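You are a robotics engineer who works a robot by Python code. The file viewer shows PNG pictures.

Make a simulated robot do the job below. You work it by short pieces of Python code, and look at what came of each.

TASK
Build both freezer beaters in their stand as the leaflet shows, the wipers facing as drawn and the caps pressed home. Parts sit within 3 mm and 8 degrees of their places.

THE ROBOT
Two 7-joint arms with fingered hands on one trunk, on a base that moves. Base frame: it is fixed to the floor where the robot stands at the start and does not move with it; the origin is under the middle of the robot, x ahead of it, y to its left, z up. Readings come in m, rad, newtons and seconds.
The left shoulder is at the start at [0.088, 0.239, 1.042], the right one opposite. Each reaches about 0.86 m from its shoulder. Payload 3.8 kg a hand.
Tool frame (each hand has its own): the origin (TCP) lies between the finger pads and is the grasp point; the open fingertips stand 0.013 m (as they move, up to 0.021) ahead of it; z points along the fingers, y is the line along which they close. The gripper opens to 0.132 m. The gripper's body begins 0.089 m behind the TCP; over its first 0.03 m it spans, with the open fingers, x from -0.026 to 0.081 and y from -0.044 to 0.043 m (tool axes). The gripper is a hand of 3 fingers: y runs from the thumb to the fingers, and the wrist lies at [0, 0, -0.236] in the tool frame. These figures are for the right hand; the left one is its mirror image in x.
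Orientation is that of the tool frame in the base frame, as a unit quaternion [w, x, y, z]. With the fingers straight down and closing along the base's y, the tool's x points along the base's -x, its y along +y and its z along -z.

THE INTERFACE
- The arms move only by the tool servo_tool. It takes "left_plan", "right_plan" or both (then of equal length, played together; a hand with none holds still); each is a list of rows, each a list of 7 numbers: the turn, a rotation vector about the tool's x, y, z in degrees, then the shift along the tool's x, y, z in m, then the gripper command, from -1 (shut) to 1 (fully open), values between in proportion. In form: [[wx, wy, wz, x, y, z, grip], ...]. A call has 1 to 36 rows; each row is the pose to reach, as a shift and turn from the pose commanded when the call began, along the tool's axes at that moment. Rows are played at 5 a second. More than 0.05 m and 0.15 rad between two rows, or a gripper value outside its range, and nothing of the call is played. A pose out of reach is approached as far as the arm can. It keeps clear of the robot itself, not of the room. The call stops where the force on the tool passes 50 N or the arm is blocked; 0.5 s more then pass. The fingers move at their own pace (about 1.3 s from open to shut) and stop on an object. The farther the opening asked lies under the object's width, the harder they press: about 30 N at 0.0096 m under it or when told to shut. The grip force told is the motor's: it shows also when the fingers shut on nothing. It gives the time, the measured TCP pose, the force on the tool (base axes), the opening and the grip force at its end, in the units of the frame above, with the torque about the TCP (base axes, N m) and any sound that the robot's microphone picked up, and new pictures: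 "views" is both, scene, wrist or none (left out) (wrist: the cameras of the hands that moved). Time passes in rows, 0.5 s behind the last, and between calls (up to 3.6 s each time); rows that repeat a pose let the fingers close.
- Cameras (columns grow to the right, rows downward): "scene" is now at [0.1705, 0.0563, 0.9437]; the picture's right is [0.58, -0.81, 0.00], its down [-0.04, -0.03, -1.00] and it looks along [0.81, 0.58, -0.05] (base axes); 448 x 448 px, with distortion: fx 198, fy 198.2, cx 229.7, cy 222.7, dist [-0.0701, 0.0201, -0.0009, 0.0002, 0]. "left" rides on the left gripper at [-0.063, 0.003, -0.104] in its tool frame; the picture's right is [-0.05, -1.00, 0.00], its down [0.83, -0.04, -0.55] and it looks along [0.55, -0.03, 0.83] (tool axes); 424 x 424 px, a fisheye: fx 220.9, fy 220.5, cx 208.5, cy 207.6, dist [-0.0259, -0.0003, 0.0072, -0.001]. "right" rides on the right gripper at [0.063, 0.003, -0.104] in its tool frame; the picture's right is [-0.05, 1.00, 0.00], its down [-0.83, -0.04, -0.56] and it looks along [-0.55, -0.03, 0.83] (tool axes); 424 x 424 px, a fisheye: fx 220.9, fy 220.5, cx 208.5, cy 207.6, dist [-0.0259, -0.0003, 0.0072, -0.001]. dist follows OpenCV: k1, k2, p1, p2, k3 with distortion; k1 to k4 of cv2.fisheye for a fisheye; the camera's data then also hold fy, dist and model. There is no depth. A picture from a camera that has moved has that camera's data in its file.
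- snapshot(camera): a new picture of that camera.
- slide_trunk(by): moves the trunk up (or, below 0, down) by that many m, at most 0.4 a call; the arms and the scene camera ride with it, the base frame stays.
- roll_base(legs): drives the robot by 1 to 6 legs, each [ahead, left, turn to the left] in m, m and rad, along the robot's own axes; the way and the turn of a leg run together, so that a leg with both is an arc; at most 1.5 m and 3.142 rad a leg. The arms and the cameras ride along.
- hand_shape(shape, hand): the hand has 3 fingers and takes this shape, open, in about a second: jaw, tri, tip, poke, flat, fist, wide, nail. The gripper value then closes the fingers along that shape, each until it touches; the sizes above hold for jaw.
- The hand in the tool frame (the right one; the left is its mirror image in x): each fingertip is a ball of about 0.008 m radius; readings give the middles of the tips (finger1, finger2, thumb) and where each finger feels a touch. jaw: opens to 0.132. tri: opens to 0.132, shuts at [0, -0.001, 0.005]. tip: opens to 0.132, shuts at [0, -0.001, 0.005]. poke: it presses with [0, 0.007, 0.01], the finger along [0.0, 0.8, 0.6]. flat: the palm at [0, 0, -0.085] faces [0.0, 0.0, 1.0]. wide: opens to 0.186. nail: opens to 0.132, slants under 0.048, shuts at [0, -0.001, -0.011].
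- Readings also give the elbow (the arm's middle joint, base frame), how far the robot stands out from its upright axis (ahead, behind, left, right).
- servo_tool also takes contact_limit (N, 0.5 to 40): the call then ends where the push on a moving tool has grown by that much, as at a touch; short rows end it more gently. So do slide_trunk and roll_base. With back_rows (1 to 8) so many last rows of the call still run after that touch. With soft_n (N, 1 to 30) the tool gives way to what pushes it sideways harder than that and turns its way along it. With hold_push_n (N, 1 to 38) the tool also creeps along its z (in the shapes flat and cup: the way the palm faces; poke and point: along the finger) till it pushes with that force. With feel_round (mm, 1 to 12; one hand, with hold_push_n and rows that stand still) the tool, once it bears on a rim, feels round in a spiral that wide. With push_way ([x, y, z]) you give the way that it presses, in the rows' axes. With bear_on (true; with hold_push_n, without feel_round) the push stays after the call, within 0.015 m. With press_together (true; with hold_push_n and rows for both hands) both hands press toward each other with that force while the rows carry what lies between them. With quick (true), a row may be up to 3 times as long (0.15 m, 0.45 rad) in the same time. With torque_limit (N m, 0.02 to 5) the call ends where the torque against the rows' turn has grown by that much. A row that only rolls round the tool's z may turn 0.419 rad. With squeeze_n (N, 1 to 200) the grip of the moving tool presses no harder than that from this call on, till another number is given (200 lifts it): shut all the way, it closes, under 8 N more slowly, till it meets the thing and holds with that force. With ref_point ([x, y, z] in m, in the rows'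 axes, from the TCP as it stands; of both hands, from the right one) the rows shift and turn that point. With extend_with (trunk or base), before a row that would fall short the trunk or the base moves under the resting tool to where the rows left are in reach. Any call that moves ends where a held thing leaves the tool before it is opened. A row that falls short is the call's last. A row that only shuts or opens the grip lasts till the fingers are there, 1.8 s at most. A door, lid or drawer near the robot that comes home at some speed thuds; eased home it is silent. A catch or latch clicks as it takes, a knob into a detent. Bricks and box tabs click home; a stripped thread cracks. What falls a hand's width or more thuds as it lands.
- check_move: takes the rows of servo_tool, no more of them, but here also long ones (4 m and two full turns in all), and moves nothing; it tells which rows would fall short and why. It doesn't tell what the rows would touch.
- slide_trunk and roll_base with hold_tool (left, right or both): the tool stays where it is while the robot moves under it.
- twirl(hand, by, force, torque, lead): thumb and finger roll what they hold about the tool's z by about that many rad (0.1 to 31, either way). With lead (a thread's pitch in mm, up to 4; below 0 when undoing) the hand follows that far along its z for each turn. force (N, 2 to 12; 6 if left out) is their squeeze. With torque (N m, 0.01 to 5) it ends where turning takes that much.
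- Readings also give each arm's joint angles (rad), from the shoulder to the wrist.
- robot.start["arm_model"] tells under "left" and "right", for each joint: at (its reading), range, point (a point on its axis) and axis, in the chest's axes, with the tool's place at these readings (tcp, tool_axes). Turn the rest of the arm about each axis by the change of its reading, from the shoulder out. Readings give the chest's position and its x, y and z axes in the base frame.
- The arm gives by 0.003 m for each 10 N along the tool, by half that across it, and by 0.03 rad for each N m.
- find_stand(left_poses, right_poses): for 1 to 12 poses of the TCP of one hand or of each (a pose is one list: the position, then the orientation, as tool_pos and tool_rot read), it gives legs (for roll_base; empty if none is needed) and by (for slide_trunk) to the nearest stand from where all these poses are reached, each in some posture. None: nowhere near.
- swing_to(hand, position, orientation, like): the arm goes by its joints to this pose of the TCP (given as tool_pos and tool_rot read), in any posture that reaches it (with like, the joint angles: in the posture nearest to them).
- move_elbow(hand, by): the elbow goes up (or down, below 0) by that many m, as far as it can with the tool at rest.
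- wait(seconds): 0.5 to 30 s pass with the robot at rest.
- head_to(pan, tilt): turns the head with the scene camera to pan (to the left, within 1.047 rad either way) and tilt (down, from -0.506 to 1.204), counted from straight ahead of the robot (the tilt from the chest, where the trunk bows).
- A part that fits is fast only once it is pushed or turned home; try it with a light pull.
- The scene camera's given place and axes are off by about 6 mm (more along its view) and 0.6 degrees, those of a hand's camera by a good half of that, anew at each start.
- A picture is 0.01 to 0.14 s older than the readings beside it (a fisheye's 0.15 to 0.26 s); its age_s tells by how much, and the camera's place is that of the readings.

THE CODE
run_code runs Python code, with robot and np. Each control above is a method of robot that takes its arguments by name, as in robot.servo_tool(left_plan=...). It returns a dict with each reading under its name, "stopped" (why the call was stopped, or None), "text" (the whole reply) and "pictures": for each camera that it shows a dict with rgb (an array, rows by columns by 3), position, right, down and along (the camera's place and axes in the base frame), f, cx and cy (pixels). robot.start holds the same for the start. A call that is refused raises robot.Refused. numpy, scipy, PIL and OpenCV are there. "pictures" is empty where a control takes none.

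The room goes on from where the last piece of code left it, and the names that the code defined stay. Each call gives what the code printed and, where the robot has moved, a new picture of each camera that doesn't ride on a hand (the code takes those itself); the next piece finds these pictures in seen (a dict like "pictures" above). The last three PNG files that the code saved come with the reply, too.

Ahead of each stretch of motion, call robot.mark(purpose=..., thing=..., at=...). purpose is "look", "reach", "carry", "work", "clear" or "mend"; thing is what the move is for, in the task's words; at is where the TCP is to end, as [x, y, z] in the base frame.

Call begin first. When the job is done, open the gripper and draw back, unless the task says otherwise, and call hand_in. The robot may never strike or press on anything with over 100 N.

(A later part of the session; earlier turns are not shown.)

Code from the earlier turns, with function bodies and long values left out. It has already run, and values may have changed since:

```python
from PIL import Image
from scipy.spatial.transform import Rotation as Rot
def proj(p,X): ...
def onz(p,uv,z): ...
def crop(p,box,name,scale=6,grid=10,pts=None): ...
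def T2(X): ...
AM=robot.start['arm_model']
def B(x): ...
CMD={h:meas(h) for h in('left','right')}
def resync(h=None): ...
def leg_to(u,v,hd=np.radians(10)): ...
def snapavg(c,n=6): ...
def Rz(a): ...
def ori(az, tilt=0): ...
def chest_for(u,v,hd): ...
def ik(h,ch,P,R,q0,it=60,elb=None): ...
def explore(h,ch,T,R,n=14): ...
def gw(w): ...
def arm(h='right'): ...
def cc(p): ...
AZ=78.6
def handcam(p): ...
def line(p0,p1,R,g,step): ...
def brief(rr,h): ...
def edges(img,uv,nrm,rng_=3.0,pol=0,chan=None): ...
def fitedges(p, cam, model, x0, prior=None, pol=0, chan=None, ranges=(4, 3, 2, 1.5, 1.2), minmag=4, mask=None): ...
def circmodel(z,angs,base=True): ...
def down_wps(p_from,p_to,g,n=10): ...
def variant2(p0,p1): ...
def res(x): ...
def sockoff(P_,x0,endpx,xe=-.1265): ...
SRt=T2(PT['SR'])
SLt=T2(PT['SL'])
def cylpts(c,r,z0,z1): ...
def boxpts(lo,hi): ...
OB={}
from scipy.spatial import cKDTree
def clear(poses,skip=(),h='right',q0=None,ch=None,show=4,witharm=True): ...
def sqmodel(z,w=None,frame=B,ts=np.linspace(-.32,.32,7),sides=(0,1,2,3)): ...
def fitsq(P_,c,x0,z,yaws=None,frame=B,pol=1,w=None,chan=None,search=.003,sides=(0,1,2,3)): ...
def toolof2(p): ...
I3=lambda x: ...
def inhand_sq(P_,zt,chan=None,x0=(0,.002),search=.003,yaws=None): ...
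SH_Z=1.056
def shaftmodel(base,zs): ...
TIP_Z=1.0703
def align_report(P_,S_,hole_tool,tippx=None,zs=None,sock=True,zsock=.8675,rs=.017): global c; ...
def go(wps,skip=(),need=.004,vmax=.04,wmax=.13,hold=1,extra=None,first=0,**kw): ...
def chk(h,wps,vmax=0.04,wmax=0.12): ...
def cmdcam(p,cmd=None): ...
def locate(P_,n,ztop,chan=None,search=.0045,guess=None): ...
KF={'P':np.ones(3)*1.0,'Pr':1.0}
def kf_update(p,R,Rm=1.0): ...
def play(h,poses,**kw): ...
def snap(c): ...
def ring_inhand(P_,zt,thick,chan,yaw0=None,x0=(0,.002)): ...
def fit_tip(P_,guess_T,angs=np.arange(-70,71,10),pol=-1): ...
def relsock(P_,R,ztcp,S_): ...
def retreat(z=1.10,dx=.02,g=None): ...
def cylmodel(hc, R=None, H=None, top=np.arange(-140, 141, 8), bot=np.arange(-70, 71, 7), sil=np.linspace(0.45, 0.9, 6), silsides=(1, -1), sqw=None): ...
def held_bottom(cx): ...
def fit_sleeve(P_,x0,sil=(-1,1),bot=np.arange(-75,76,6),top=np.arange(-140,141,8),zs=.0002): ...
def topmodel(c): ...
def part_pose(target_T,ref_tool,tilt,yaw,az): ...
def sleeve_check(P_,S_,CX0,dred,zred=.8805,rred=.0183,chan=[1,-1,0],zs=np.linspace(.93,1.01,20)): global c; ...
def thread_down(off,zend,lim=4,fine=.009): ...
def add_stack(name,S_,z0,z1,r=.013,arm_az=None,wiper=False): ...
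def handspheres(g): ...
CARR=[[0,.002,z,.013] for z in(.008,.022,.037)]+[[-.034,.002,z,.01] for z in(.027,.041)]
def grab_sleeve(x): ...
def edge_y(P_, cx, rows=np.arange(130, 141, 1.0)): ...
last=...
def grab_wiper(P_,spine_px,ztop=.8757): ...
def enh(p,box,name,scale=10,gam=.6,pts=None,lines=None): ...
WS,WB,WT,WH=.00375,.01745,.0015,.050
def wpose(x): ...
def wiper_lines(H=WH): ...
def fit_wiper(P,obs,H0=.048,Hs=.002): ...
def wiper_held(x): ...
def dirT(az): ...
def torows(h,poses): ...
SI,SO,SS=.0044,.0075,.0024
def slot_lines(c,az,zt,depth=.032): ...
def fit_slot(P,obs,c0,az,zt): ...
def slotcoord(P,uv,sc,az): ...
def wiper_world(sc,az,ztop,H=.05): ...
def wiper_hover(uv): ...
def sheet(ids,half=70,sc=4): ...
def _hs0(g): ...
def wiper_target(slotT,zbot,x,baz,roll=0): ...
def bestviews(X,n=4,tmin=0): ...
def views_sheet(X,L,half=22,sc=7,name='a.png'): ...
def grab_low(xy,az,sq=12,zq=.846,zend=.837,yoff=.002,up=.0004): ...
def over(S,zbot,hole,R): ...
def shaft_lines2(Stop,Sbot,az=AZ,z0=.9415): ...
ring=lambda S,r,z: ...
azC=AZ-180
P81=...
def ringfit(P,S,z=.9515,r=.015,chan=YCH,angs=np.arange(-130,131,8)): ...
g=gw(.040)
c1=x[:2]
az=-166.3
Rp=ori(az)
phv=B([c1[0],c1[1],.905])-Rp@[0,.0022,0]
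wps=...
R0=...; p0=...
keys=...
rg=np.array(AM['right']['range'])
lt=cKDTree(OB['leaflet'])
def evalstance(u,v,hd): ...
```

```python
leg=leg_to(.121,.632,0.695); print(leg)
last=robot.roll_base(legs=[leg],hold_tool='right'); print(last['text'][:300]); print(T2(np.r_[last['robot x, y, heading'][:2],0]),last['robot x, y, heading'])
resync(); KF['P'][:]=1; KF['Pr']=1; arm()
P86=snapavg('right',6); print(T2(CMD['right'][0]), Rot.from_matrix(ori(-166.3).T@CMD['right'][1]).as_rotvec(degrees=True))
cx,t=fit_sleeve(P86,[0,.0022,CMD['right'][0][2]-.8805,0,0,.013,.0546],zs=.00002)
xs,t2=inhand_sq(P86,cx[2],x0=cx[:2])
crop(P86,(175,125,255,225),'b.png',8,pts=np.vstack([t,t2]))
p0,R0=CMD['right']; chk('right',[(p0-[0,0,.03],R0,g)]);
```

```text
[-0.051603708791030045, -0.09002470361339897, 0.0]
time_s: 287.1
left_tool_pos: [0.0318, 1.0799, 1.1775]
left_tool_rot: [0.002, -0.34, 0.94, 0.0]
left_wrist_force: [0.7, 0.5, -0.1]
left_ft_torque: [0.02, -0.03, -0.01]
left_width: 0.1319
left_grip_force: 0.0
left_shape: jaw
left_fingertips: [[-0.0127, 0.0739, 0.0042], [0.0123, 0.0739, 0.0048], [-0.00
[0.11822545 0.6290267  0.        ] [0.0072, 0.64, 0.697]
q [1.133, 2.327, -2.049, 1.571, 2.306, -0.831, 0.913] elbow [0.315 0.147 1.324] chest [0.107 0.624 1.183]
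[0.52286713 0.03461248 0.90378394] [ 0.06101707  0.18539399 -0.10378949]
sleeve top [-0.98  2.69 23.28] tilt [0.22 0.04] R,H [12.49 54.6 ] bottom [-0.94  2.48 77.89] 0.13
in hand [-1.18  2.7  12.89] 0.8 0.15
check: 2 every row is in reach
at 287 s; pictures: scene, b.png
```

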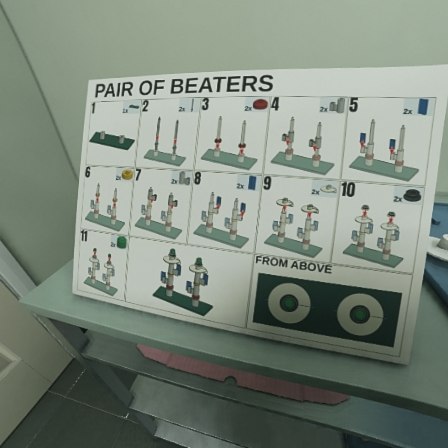

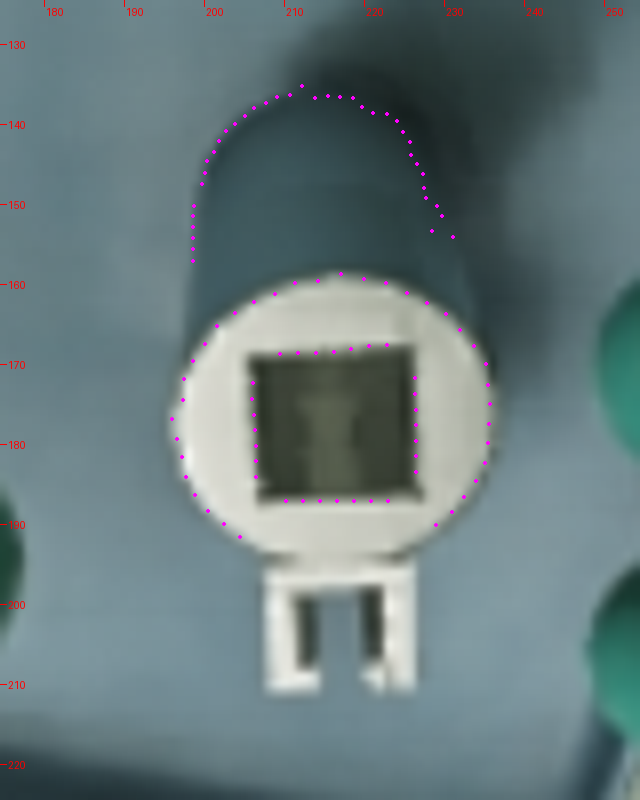

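```python
cx,t=fit_sleeve(P86,[0,.0022,.0242,0,0,.013,.0546],zs=.00002); cx[2]=.0236
P87,CX,t=grab_sleeve(cx)
CX,t=fit_sleeve(P87,[0,.0022,-.005,0,0,.013,.0546],sil=(-1,),bot=np.arange(-70,55,7),zs=.00002)
xs,t2=inhand_sq(P87,CX[2],x0=CX[:2],yaws=[-6,0,6]); print(last['right_fingertips'])
crop(P87,(175,125,255,235),'c.png',6,pts=np.vstack([t,t2]))
assert abs(CX[0])<.0018
OB.pop('C1',None); HELD=CARR; yawC=xs[2]; CX[3:5]=np.radians([1.5,.5]); CX[1]=.0026
tipR=np.array([.7558,.5848])
pp,Rp=part_pose([tipR[0],tipR[1],1.0708+.009],held_bottom(CX),CX[3:5],yawC,azC); pp=pp+Rp@[0,.021,0]
pf,_=part_pose([tipR[0],tipR[1],.9515],held_bottom(CX),CX[3:5],yawC,azC)
p0,R0=CMD['right']
robot.mark(purpose='carry',thing='upper carrier onto the right shaft',at=list(map(float,pf)))
wps=[(p0+[0,0,.06],R0,-1),(B([.64,.27,1.08]),ori(-135),-1),(pp+B([-.01,-.07,.015]),Rp,-1),(pp,Rp,-1)]
if go(wps,need=0.002,first=2,hold=4):
    P88=snapavg('right',6); 
    cx,t=fit_sleeve(P88,CX,zs=.0001)
    enh(P88,(160,110,260,235),'b.png',7,gam=.8,lines=[proj(cmdcam(P88),L) for L in shaft_lines2(tipR,SRt[:2],z0=.9515)],pts=t)
    enh(P88,(165,110,215,175),'a.png',12,gam=.9)
```

```text
sleeve top [-1.42  2.71 24.2 ] tilt [0.21 0.15] R,H [12.59 54.6 ] bottom [-1.28  2.51 78.8 ] 0.15
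t=289.5 right T[0.5209 0.0328 0.876 ] cmd-meas(mm)[ 0.7  0.9 -0.8] rot[-0.  -0.1 -0.1] F[ 0.4 -0.5  0.1] M[ 0.03 -0.02  0.02] w=0.0183 gf=21.9
    right_touch: [[0.0091, 0.0117, 0.005], [-0.008, 0.0109, 0.0053], [0.0011, -0.0108, 0.003]]
sleeve top [-0.72  1.39 -2.32] tilt [-0.58  0.47] R,H [12.92 54.6 ] bottom [-0.27  1.94 52.28] 0.07
sleeve top [ 0.9   1.35 -5.  ] tilt [-0.5   0.02] R,H [12.56 54.6 ] bottom [ 0.92  1.84 49.6 ] 0.07
in hand [ 0.81  1.18 12.83] -0.7 0.14
[[0.0117, 0.0178, 0.0052], [-0.0122, 0.0149, 0.0049], [0.0003, -0.0169, 0.0033]]
clearance [('SR', 12, 17), ('rim', 77, 0), ('K2', 102, 1), ('G1', 103, 2)] of 18 qend [ 1.57  1.12 -0.86  1.15  1.49 -1.98  1.11] elbow [0.58 0.39 1.25] margin 0.0 ikfail []
check: 20 every row is in reach
t=294.4 right T[0.7718 0.5811 1.1291] cmd-meas(mm)[ 1.9 -1.1  0.8] rot[0. 0. 0.] F[-0.9 -0.6 -2.3] M[0.03 0.   0.02] w=0.0179 gf=21.9
    right_touch: [[0.0094, 0.0121, 0.0052], [-0.0088, 0.0112, 0.0058], [0.0012, -0.011, 0.0028]]
q [1.707, 1.176, -1.143, 1.159, 1.662, -1.862, 1.115] elbow [0.57  0.375 1.277] chest [0.107 0.623 1.183]
sleeve top [ 0.92  1.93 -4.98] tilt [0.81 1.41] R,H [12.67 54.58] bottom [ 2.26  1.16 49.58] 0.17
at 294 s; pictures: scene, c.png, b.png, a.png
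```

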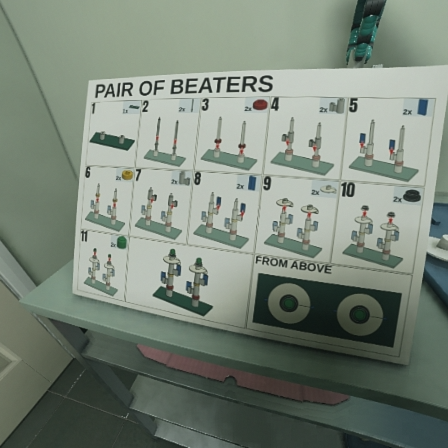

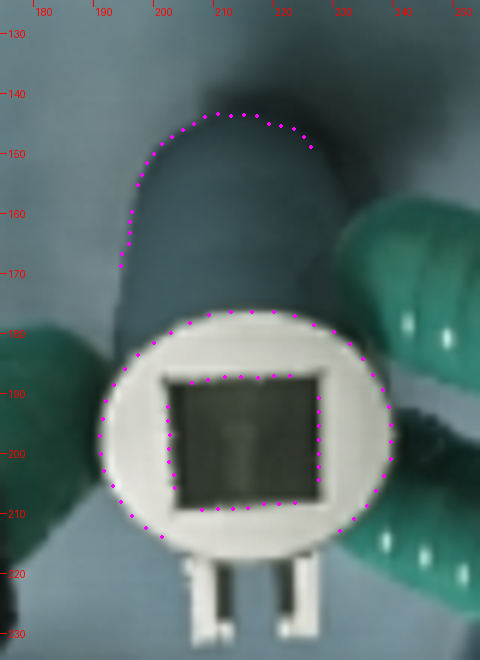

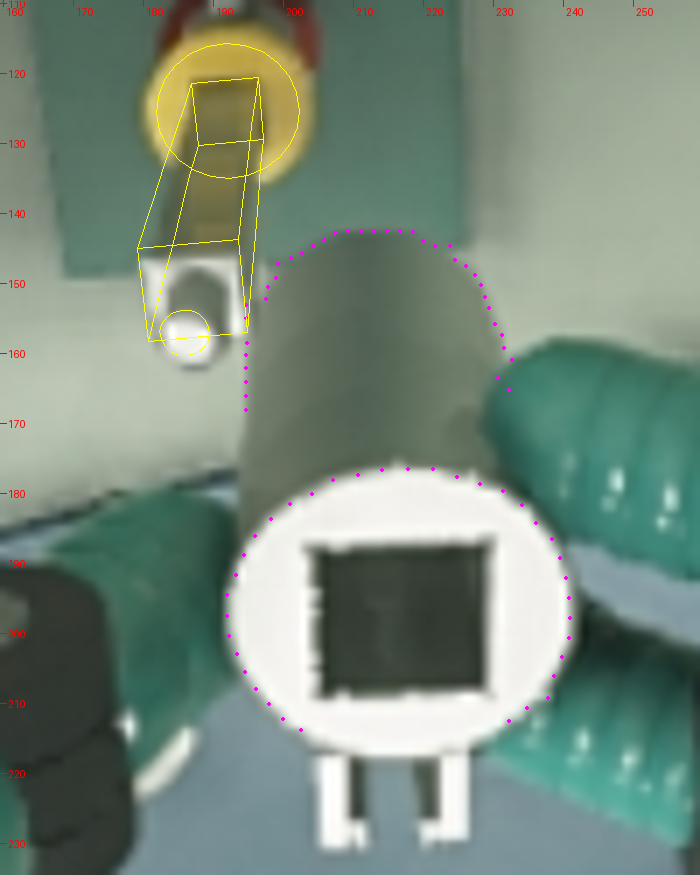

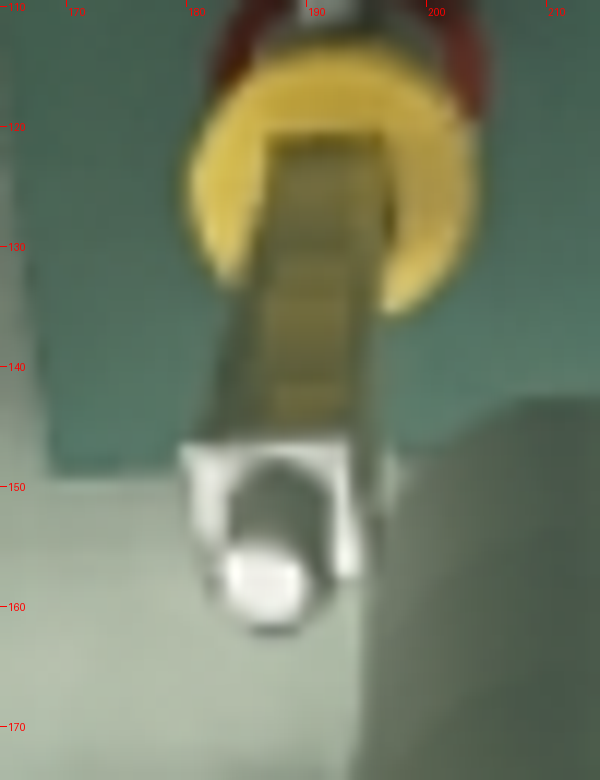

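```python
c=cmdcam(P88); gT=T2(onz(c,(186.7,158.2),TIP_Z)); print('tip',gT)
def lineaz(P,uv0,uv1,z,pol,n=10,rg=1.5,chan=None):
    uv=np.linspace(uv0,uv1,n); d=np.array(uv1,float)-uv0; nr=np.array([d[1],-d[0]]); nr/=np.linalg.norm(nr)
    o,m=edges(P['rgb'],uv,np.tile(nr,(n,1)),rg,pol,chan); X=T2(onz(cmdcam(P),uv+o[:,None]*nr,z))[:,:2]
    v=np.linalg.svd(X-X.mean(0))[2][0]; return np.degrees(np.arctan2(v[1],v[0]))%90,X.mean(0)
print('shoulder near',lineaz(P88,(181,146.4),(192.5,146.1),SH_Z,-1))
print('ring hole',lineaz(P88,(187.5,120.7),(195.5,120.4),.9515,1))
print('P81 shoulder',lineaz(P81,(178.5,148.3),(189,146.8),SH_Z,-1))
print('plate edge',lineaz(P88,(163.5,114),(168,146),.831,0,20,2))
print('plate edge',lineaz(P88,(224.7,114),(226,142),.831,0,20,2))
for uv in [(179.8,146.4),(193.5,146.1),(194.6,157.6)]: print(T2(onz(c,uv,SH_Z)))
xs,t2=inhand_sq(P88,cx[2],x0=cx[:2],yaws=[-4,0,4])
Image.fromarray(P88['rgb']).crop((140,40,280,180)).resize((840,840),Image.BICUBIC).save('c.png')
```

```text
tip [0.75604567 0.58355851 1.0703    ]
shoulder near (np.float64(74.99889814123807), array([0.7568014, 0.5886507]))
ring hole (np.float64(75.15845022237724), array([0.75700488, 0.5900704 ]))
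P81 shoulder (np.float64(77.24002976986881), array([0.78520689, 0.73058639]))
plate edge (np.float64(79.08409620203668), array([0.69538885, 0.56513603]))
plate edge (np.float64(78.94095156387783), array([0.80261166, 0.53787398]))
[0.75128071 0.59035545 1.056     ]
[0.76223911 0.58732711 1.056     ]
[0.76018688 0.57715334 1.056     ]
in hand [ 0.86  1.97 12.88] -0.0 0.11
at 294 s; pictures: c.png
```

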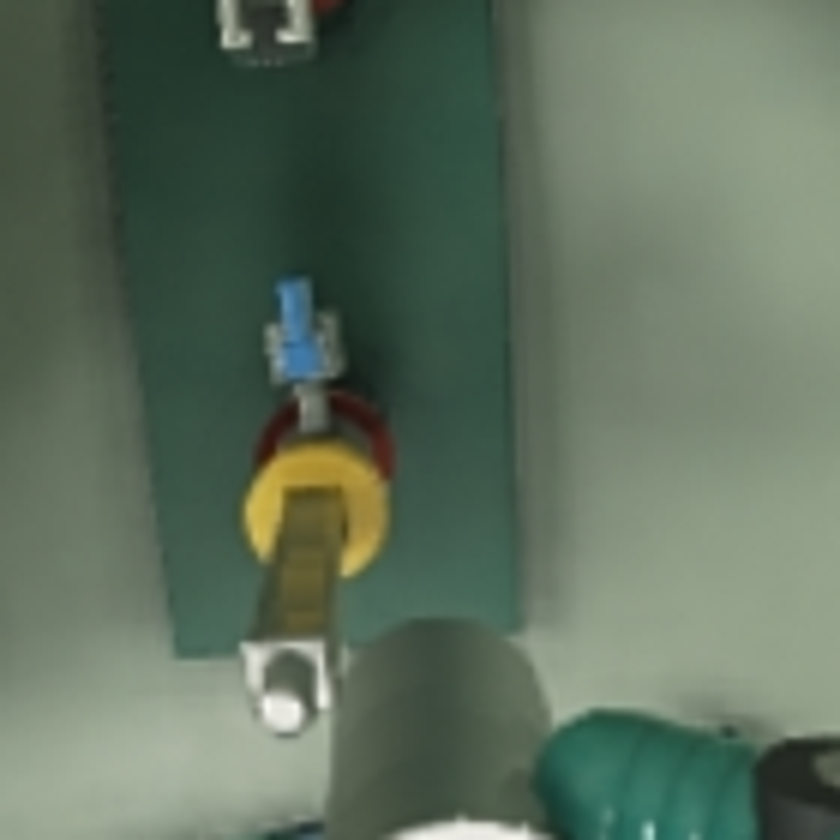

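```python
CX=cx.copy(); yawC=xs[2]; tip=gT[:2].copy()
ra,ta=ringfit(P88,SRt,.9475); print(ra)
p0,R0=CMD['right']
p1,R1=part_pose([tip[0],tip[1],1.0708+.004],held_bottom(CX),CX[3:5],yawC,76.3-180); p2=p1-[0,0,.0148]
print((T2(p1-p0)*1e3).round(1))
pm=p0*.35+p1*.65; pm[2]=p0[2]
rr=play('right',[((p0+pm)/2,R1,-1),(pm,R1,-1),(p1,R1,-1),(p1,R1,-1)]+line(p1,p2,R1,-1,.004)+[(p2,R1,-1)]*2,contact_limit=3)
P89=snapavg('right',6)
cx2,t=fit_sleeve(P89,CX,zs=.0001); rb,tb=ringfit(P89,SRt,.9475); print(rb)
p0,R0=CMD['right']; Hb=T2(p0+R0@held_bottom(cx2)); tip2=tip+(rb-ra)[:2]; sh=tip2-(tip-ra[:2])*.12
print('shoulder',sh,'foot',Hb,'off',((sh-Hb[:2])*1e3).round(2))
enh(P89,(185,110,240,165),'a.png',15,gam=.9,lines=[proj(cmdcam(P89),L) for L in shaft_lines2(tip2,rb[:2],az=75,z0=.9515)[1:6]],pts=t)
```

```text
[0.75599834 0.58313911 0.01545184]
[-19.2   2.6  -5.3]
t=296.9 right T[0.7547 0.5824 1.1103] cmd-meas(mm)[-0.7  0.6 -0.7] rot[-0.  -0.1 -0.1] F[-0.8 -0.6 -1.5] M[0.03 0.01 0.01] w=0.0179 gf=22.2
    right_touch: [[0.0094, 0.012, 0.0054], [-0.0077, 0.0112, 0.0045], [0.0009, -0.011, 0.0025]]
sleeve top [ 0.89  1.94 -4.96] tilt [0.81 1.48] R,H [12.66 54.58] bottom [ 2.3   1.16 49.59] 0.12
[0.7555488  0.58315157 0.01546509]
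shoulder [0.75559045 0.58352064] foot [0.75606731 0.58362132 1.06022033] off [-0.48 -0.1 ]
at 297 s; pictures: scene, a.png
```

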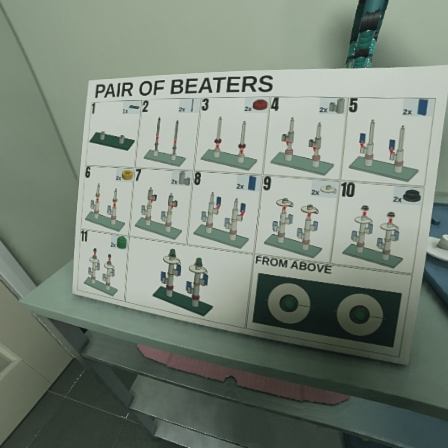

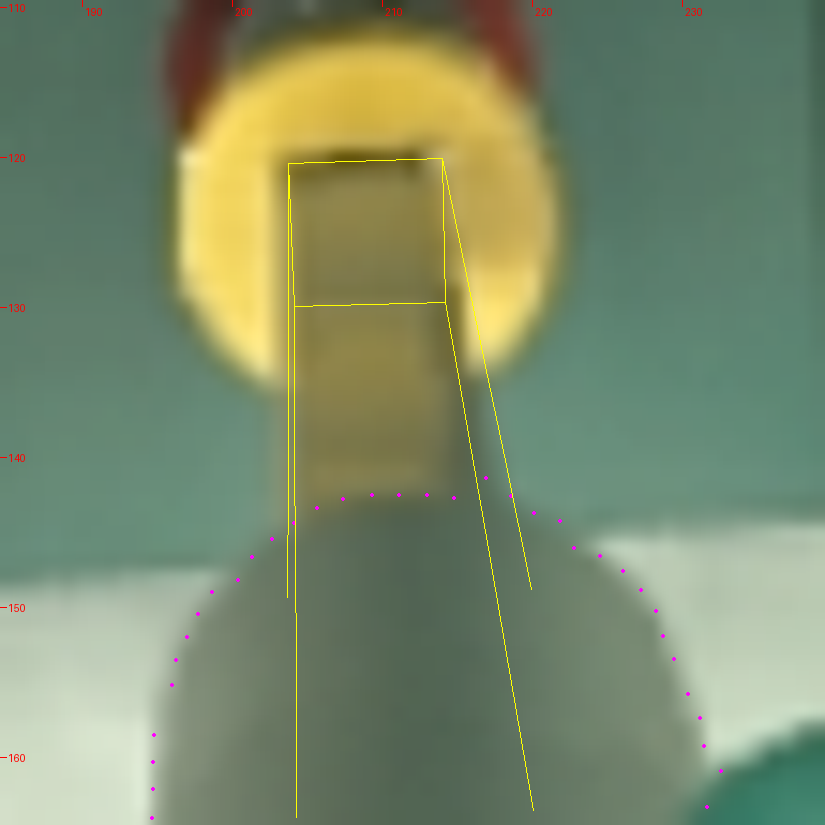

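```python
def thread_turn(off,zend,ref,dyaw,lim=4,fine=.009):
    p0,R0=CMD['right']; p1=p0+B([off[0],off[1],-.0015]); p2=p1+[0,0,-fine]; p3=p1.copy(); p3[2]=zend
    rows=[(p1,R0,-1.)]+line(p1,p2,R0,-1.,.002); L=line(p2,p3,R0,-1.,.005) if p3[2]<p2[2] else []
    for i,(p,R,g) in enumerate(L):
        Rn=Rz(dyaw*min(1,(i+1)/max(1,len(L)-2)))@R0; rows.append((p+R0@ref-Rn@ref,Rn,g))
    return play('right',rows,contact_limit=lim)
rr=thread_turn([-.0009,0],.997,held_bottom(cx2),2.5)
print(T2(CMD['right'][0]))
P90=snapavg('right',4); enh(P90,(165,115,265,240),'a.png',6,gam=.9)
```

```text
t=303.0 right T[0.7548 0.5837 1.0024] cmd-meas(mm)[-1.7 -0.7  0. ] rot[-0.1 -0.2  0.1] F[-0.6 -0.6 -1.9] M[-0.01  0.   -0.01] w=0.0179 gf=21.7
    right_touch: [[0.0096, 0.012, 0.0049], [-0.008, 0.0112, 0.0052], [0.0009, -0.0105, 0.0029]]
    stopped in row 27 (right hand): the force on the tool changed by as much as was asked; the commanded pose now lies on the row's line, as far along as the tool got
[0.75316367 0.58294552 1.0024    ]
at 303 s; pictures: scene, a.png
```

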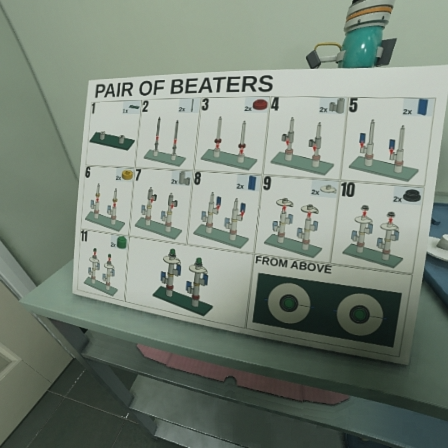

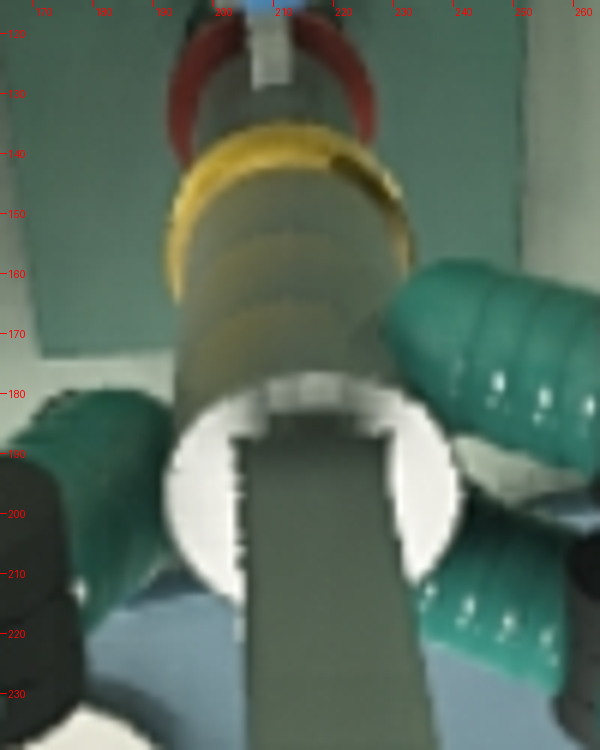

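```python
p0,R0=CMD['right']; g=gw(.040); g1=gw(.024)
robot.mark(purpose='clear',thing='upper carrier on the right shaft',at=list(map(float,[p0[0],p0[1],1.10])))
rr=play('right',[(p0,R0,g)]*3); HELD=[]
add_stack('SR',SRt,.9515,1.006,.013,AZ-180)
P91=snapavg('right',4); enh(P91,(165,115,265,240),'a.png',5,gam=.9)
phv,Rhv=wiper_hover((.492,.2972))
robot.mark(purpose='reach',thing='first upper wiper',at=list(map(float,phv-[0,0,.025])))
wps=[(p0+[0,0,.07],R0,g),(p0+B([-.002,-.006,.103]),ori(-92),g),(B([.65,.43,1.08]),ori(-10),g1),(B([.52,.32,.98]),ori(70,7),g1),(phv+[0,0,.03],Rhv,g1),(phv,Rhv,g1)]
if go(wps,need=.002,hold=4,first=1,extra=[(phv-[0,0,.025],Rhv,g1)],skip=('W3',)):
    P92=snapavg('right',6); Image.fromarray(P92['rgb']).resize((848,848),Image.BICUBIC).save('c.png')
    enh(P92,(185,125,240,205),'b.png',11,gam=.9,lines=[proj(cmdcam(P92),L) for L in wiper_world((.492,.2972),-89.5,.8757)[:1]])
```

```text
t=304.5 right T[0.7546 0.5837 1.0024] cmd-meas(mm)[-1.2 -0.8  0.5] rot[-0.1 -0.1  0.1] F[0.1 0.7 0.2] M[ 0.02 -0.06  0.01] w=0.0399 gf=0.1
clearance [('SR', 11, 0), ('rack', 20, 29), ('K1', 22, 29), ('W4', 25, 29)] of 30 qend [ 1.22  2.33 -1.95  2.29  1.76 -0.66 -2.65] elbow [0.32 0.15 1.32] margin 0.09 ikfail []
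check: 31 every row is in reach
t=311.4 right T[0.4916 0.291  0.8982] cmd-meas(mm)[ 0.4 -1.4 -1.2] rot[0.1 0.2 0.2] F[-0.1  0.8 -0.7] M[ 0.01 -0.02  0.  ] w=0.0234 gf=0.0
q [1.248, 2.409, -1.88, 2.321, 1.815, -0.754, -2.683] elbow [0.29  0.145 1.327] chest [0.107 0.623 1.183]
at 311 s; pictures: scene, a.png, c.png, b.png
```

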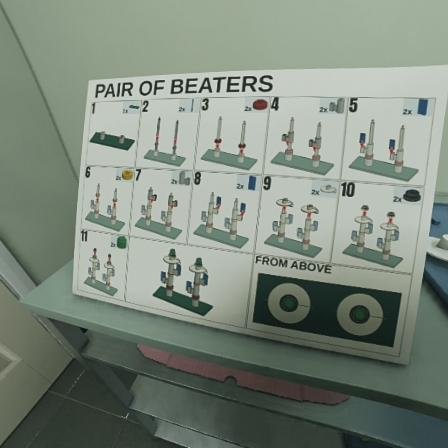

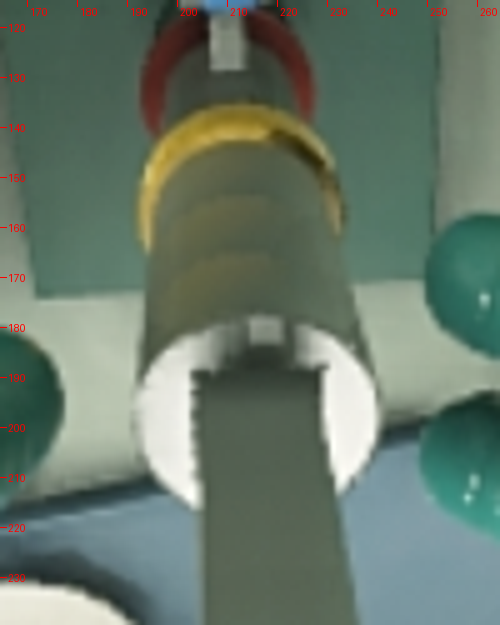

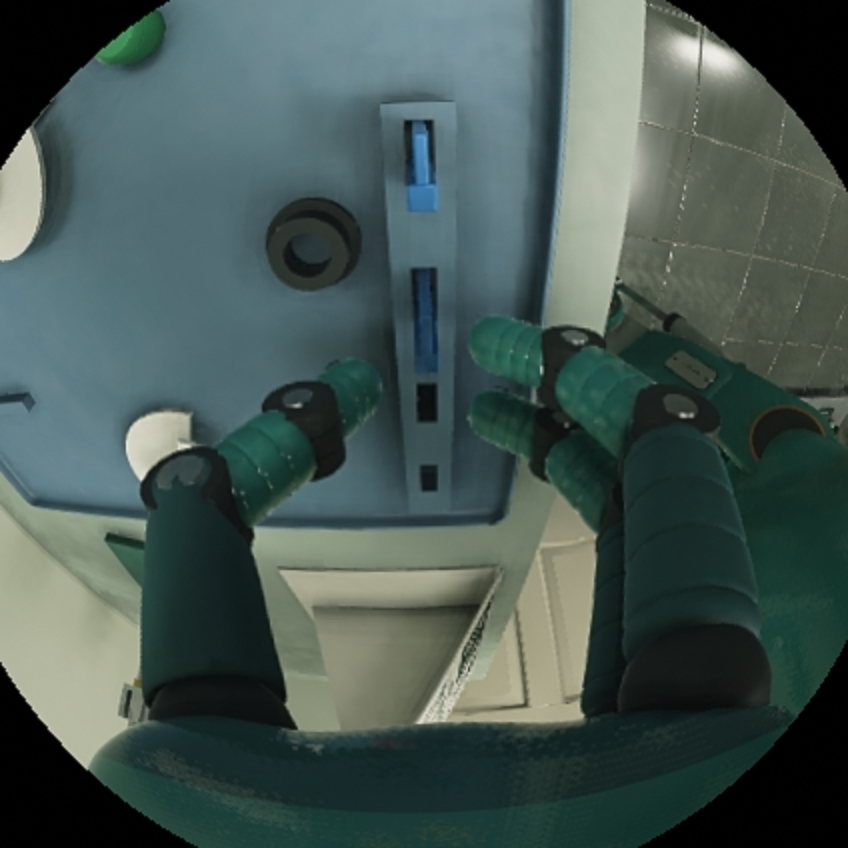

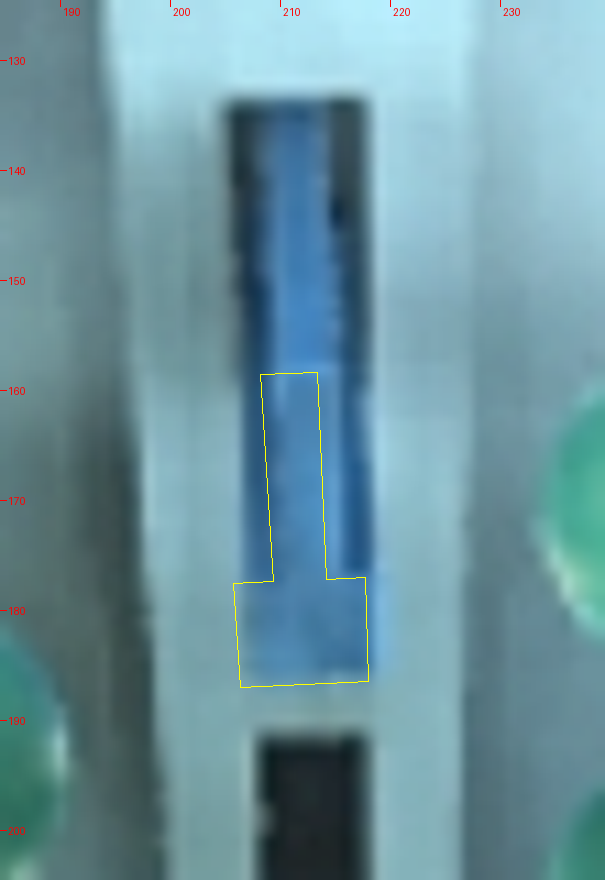

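```python
grab_wiper(P92,(213.1,182.2))
P93=snapavg('right',4); hc=handcam(P93); X,R_=wpose(np.zeros(6))
enh(P93,(185,130,245,225),'c.png',7,lines=[proj(hc,X+L@R_.T) for L in wiper_lines(.05)[:1]])
assert last['right_width']>.0015 and len(last.get('right_touch',[]))>=3
OB.pop('W3',None)
xn=np.r_[-.0012,-.0002,0,np.radians([2.5,-2.5,0]),.051]; HELD=wiper_held(xn)
ZU=.9835; slotLU=np.array([.7838,.7212,0])+.0332*dirT(AZ-180)
ph,Rh=wiper_target(slotLU,ZU+.007,xn,AZ-180); pf,_=wiper_target(slotLU,ZU-.029,xn,AZ-180)
p0,R0=CMD['right']
robot.mark(purpose='carry',thing='upper wiper into the left beater',at=list(map(float,pf)))
wps=[(p0+[0,0,.045],R0,-1),(B([.56,.38,1.02]),ori(86,9),-1),(B([.68,.55,1.13]),Rh,-1),(B([.755,.665,1.125]),Rh,-1),(ph+[0,0,.03],Rh,-1),(ph,Rh,-1)]
if go(wps,need=.002,first=3,hold=4):
    P94=snapavg('right',6)
    enh(P94,(185,120,235,172),'a.png',16,gam=.8)
    enh(P94,(185,175,235,227),'b.png',16,gam=.6)
```

```text
spine [0.4913 0.2974 0.8757] shift [ -0.5  -0.1 -25.6]
t=314.4 right T[0.4911 0.2895 0.8708] cmd-meas(mm)[0.2 0.2 0.8] rot[-0.1  0.   0.1] F[-0.4  0.8 -0.2] M[-0.01  0.03 -0.01] w=0.0033 gf=12.5
    right_touch: [[0.0086, 0.0004, 0.0045], [-0.012, 0.0021, 0.0053], [-0.0032, -0.0036, 0.0019]]
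[[0.0118, 0.0064, 0.0042], [-0.0123, 0.0084, 0.0052], [0.0004, -0.0103, 0.003]]
clearance [('SL', 9, 15), ('SR', 33, 10), ('leaflet', 48, 6), ('rack', 88, 0)] of 16 qend [ 1.61  1.01 -1.21  1.08  1.73 -1.58 -1.98] elbow [0.58 0.42 1.24] margin 0.17 ikfail []
check: 19 every row is in reach
t=319.1 right T[0.7754 0.6792 1.0378] cmd-meas(mm)[-0.3  0.7 -0.2] rot[-0.1 -0.   0.1] F[0.2 0.5 0.6] M[-0.02  0.01 -0.04] w=0.0032 gf=12.5
    right_touch: [[0.0094, 0.0013, 0.0054], [-0.0105, 0.0021, 0.0044], [-0.0023, -0.0043, 0.0041]]
q [1.62, 1.007, -1.234, 1.077, 1.751, -1.573, -1.988] elbow [0.581 0.422 1.238] chest [0.106 0.62  1.181]
at 319 s; pictures: scene, c.png, a.png, b.png
```

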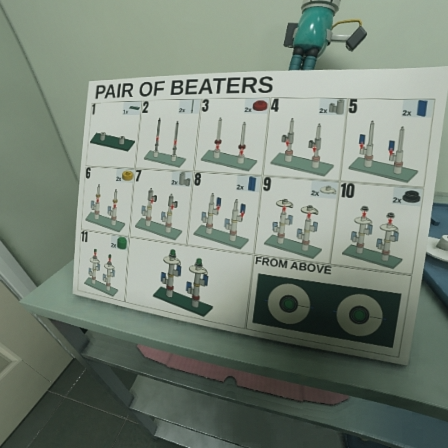

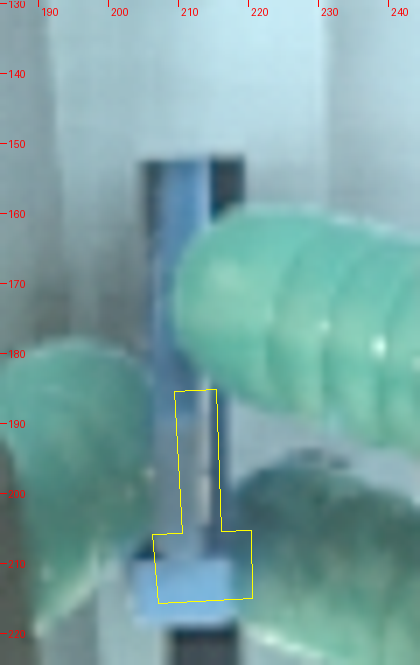

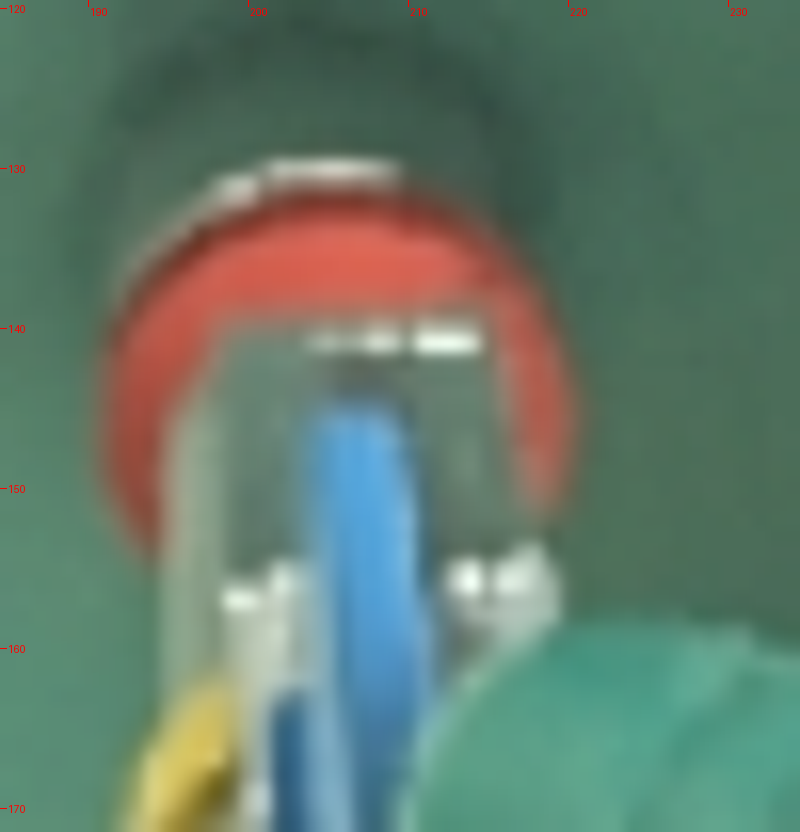

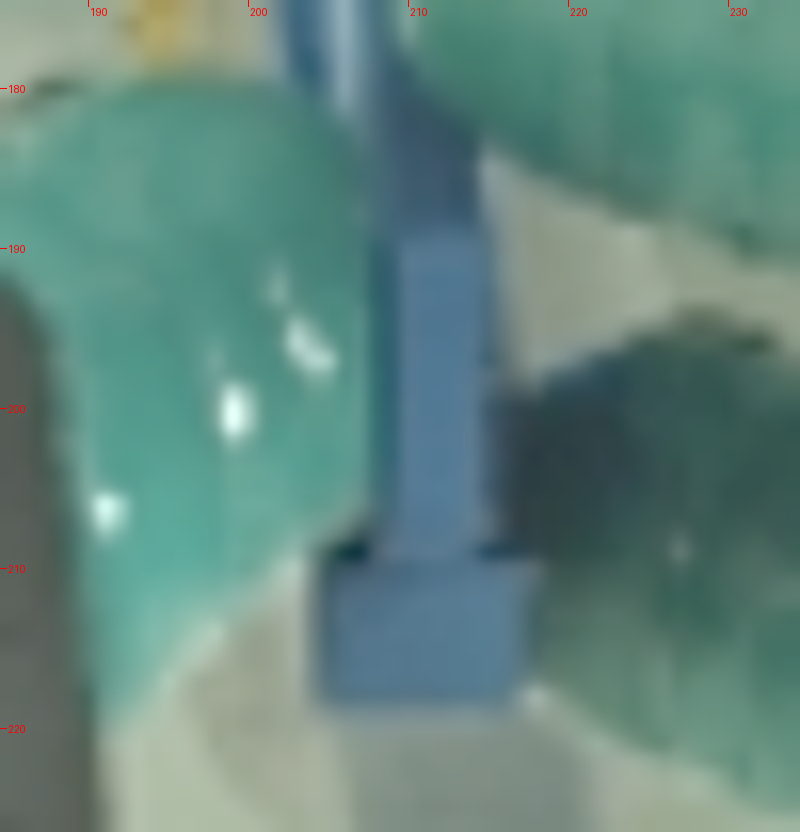

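```python
obsS=[((SO,SO,0),(198.3,155.6),.6),((SO,-SO,0),(219,153.6),.5),((SO,-SS,0),(212.3,154.3),.5),((SI,-SS,0),(212.5,157.3),.7),
      ((SO,SO,-.032),(198,139.6),.5),((SO,-SO,-.032),(215.4,138),.5)]
scU,sazU=fit_slot(P94,obsS,slotLU,AZ-180,ZU)
obs=[((-WS,-WS,0),(204.2,219),.5),((-WS,WS,0),(217.6,218.7),.8),((WS,-WS,0),(203.9,209.6),.6),((WS,WS,0),(217.9,209.3),.6),
     ((WB,-WT,0),(209.2,189.2),.4),((WB,WT,0),(214.9,189.2),.4),((WB,-WT,1),(204.4,144.8),.35),((WB,WT,1),(209.1,144.7),.35),((WS,-WS,.962),(201.4,162.7),.5),((WS,-WT,0),(208.6,209.5),.5),((WS,WT,0),(214.3,209.3),.5)]
xw=fit_wiper(P94,obs,.0510,.0001); X,R_=wpose(xw); hc=handcam(P94)
p0,R0=CMD['right']; bot=T2(p0+R0@(X+R_@[0,0,xw[6]])); print('wiper bottom',bot,'slot-bottom (along,across mm)',((scU-bot)@dirT(AZ-180)*1e3).round(2),((scU-bot)@dirT(AZ-90)*1e3).round(2))
enh(P94,(185,128,240,225),'a.png',10,gam=.8,lines=[proj(cmdcam(P94),L) for L in slot_lines(scU,sazU,scU[2])]+[proj(hc,X+L@R_.T) for L in wiper_lines(xw[6])])
enh(P94,(190,132,228,168),'b.png',22,gam=1.4,lines=[proj(cmdcam(P94),L) for L in slot_lines(scU,sazU,scU[2])])
pa,Ra=wiper_target(scU,ZU+.0032,xw,sazU); print((T2(pa-p0)*1e3).round(1),Rot.from_matrix(R0.T@Ra).as_rotvec(degrees=True))
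```

```text
slot T [0.7765 0.6906] d [-0.77  1.95 -0.03] yaw 1.15 rms 0.61
shift mm [-2.45 -1.5   0.05] rot deg [ 2.54 -1.08  4.04] H 0.051 rms 0.36
wiper bottom [0.77864405 0.68805698 0.9906181 ] slot-bottom (along,across mm) -2.07 -2.63
[-1.5  1.1 -4.2] [-0.83359723 -1.25292633 -5.15574198]
at 319 s; pictures: a.png, b.png
```

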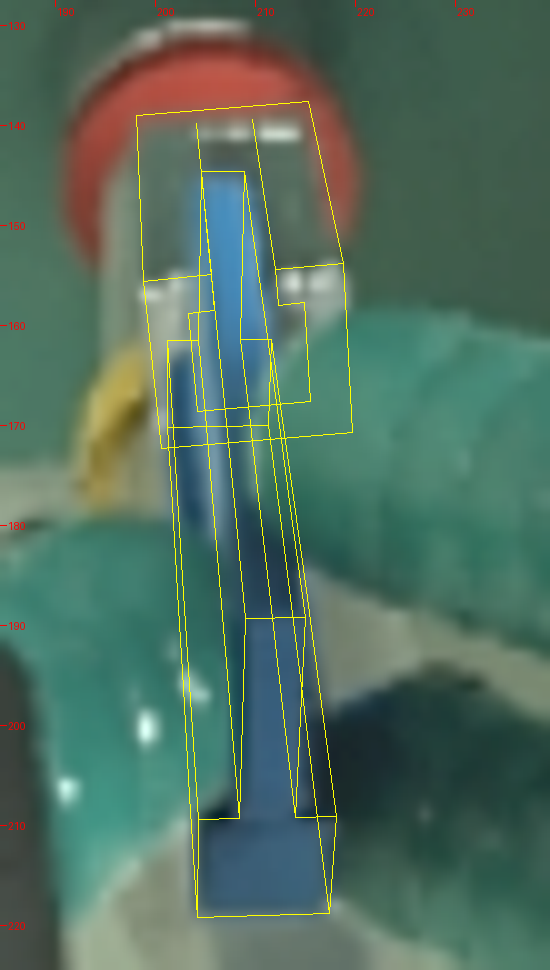

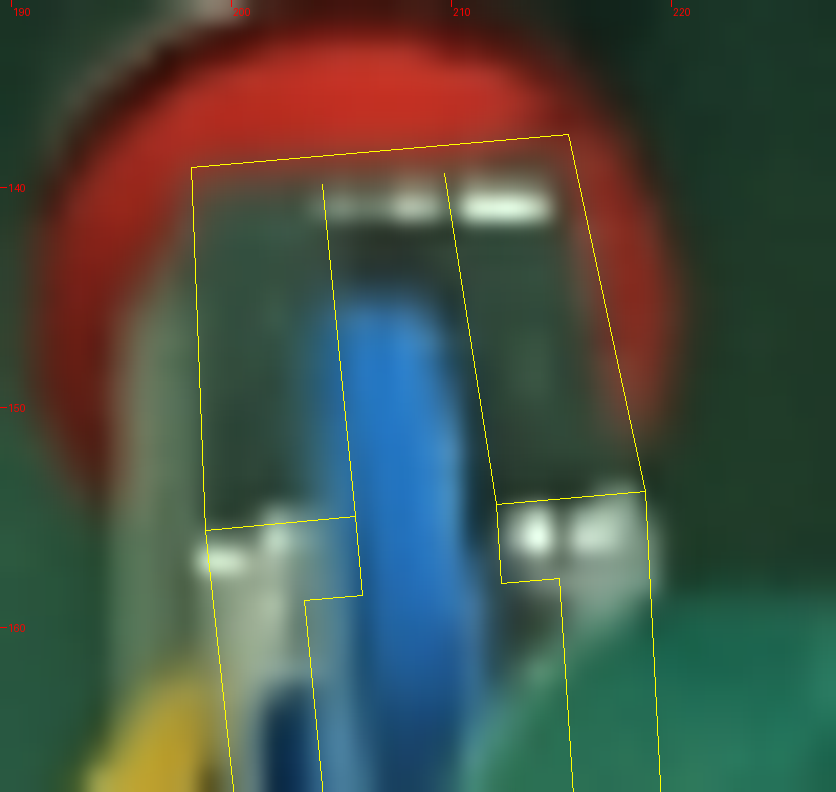

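```python
def insert_wiper(pa,Ra):
    p0,R0=CMD['right']; pm=pa.copy(); pm[2]=(pa[2]+p0[2])/2; dn=np.array([0,0,-1.])
    rr=play('right',[(pm,Ra,-1),(pa,Ra,-1),(pa,Ra,-1)]+line(pa,pa+dn*.008,Ra,-1,.002)+line(pa+dn*.008,pa+dn*.035,Ra,-1,.005),contact_limit=4)
    print('went down',round((pa[2]-CMD['right'][0][2])*1e3,1),'mm'); return rr
insert_wiper(pa,Ra)
P95=snapavg('right',6); enh(P95,(180,125,250,225),'b.png',9,gam=.8)
```

```text
t=322.5 right T[0.7726 0.6804 1.0026] cmd-meas(mm)[1.1 0.3 0. ] rot[ 0.1 -0.1 -0.1] F[ 0.2 -0.6  0.9] M[-0.01  0.   -0.01] w=0.0032 gf=11.5
    right_touch: [[0.009, 0.0002, 0.0052], [-0.0117, 0.0022, 0.0035], [-0.0022, -0.0037, 0.0029]]
    stopped in row 13 (right hand): the force on the tool changed by as much as was asked; the commanded pose now lies on the row's line, as far along as the tool got
went down 30.9 mm
at 323 s; pictures: scene, b.png
```

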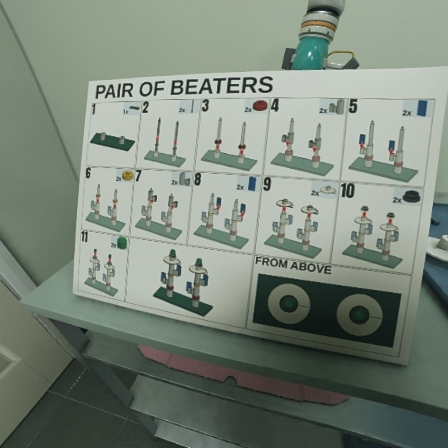

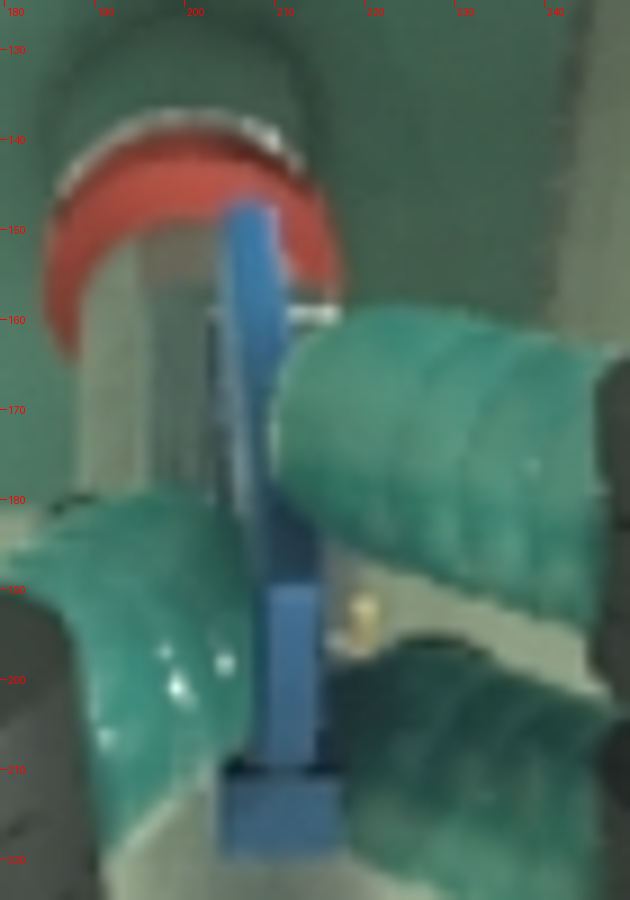

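```python
def add_wiper(name,S,az,ztop):
    d=dirT(az); OB[name]=np.vstack([OB[name]]+[np.array([S[0],S[1],z])+d*a for a in (.029,.037,.044,.051) for z in np.arange(ztop-.05,ztop+.001,.005)])
p0,R0=CMD['right']; g=gw(.024)
robot.mark(purpose='clear',thing='upper wiper in the left beater',at=list(map(float,p0+[0,0,.02])))
pu=p0+[0,0,.02]
play('right',[(p0,R0,g),(p0,R0,g),(p0+[0,0,.008],R0,g),(pu,R0,g),(pu,R0,g)])
HELD=[]; add_wiper('SL',SLt,AZ-180,1.005); add_wiper('SL',SLt,AZ,.94); add_wiper('SR',SRt,AZ,.94)
P96=snapavg('right',4); c=cmdcam(P96)
enh(P96,(175,115,245,215),'a.png',7,gam=.8,lines=[proj(c,L) for L in slot_lines(scU,sazU,ZU)[:2]+wiper_world(scU,sazU,1.0045,.05)[:1]])
phv,Rhv=wiper_hover((.4908,.2425)); p0,R0=CMD['right']
robot.mark(purpose='reach',thing='second upper wiper',at=list(map(float,phv-[0,0,.025])))
wps=[(p0+B([-.008,-.004,.04]),R0,g),(B([.735,.65,1.10]),R0,g),(B([.665,.52,1.105]),ori(82,10),g),(B([.52,.275,.98]),Rhv,g),(phv+[0,0,.03],Rhv,g),(phv,Rhv,g)]
if go(wps,need=.002,hold=4,first=0,extra=[(phv-[0,0,.025],Rhv,g)],skip=('W4',)):
    P97=snapavg('right',6); Image.fromarray(P97['rgb']).resize((848,848),Image.BICUBIC).save('c.png')
    enh(P97,(185,125,240,205),'b.png',11,gam=.9,lines=[proj(cmdcam(P97),L) for L in wiper_world((.4908,.2425),-89.5,.8757)[:1]])
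```

```text
t=324.7 right T[0.7733 0.6812 1.0221] cmd-meas(mm)[ 0.2 -0.4  0. ] rot[ 0.1 -0.1 -0.1] F[-0.8 -0.2  0.2] M[ 0.    0.02 -0.02] w=0.0244 gf=0.1
clearance [('rack', 21, 18), ('SL', 22, 0), ('SR', 27, 4), ('K1', 29, 18)] of 19 qend [ 1.22  2.39 -2.01  2.17  1.93 -0.68 -2.94] elbow [0.3  0.14 1.33] margin 0.03 ikfail []
check: 19 every row is in reach
t=329.2 right T[0.4916 0.2347 0.8971] cmd-meas(mm)[-0.8  0.2 -0.1] rot[-0.   0.  -0.3] F[ 0.2 -0.1  0. ] M[-0.02  0.01  0.01] w=0.0244 gf=0.1
q [1.243, 2.452, -1.95, 2.18, 1.955, -0.775, -2.96] elbow [0.272 0.145 1.33 ] chest [0.105 0.622 1.181]
at 329 s; pictures: scene, a.png, c.png, b.png
```

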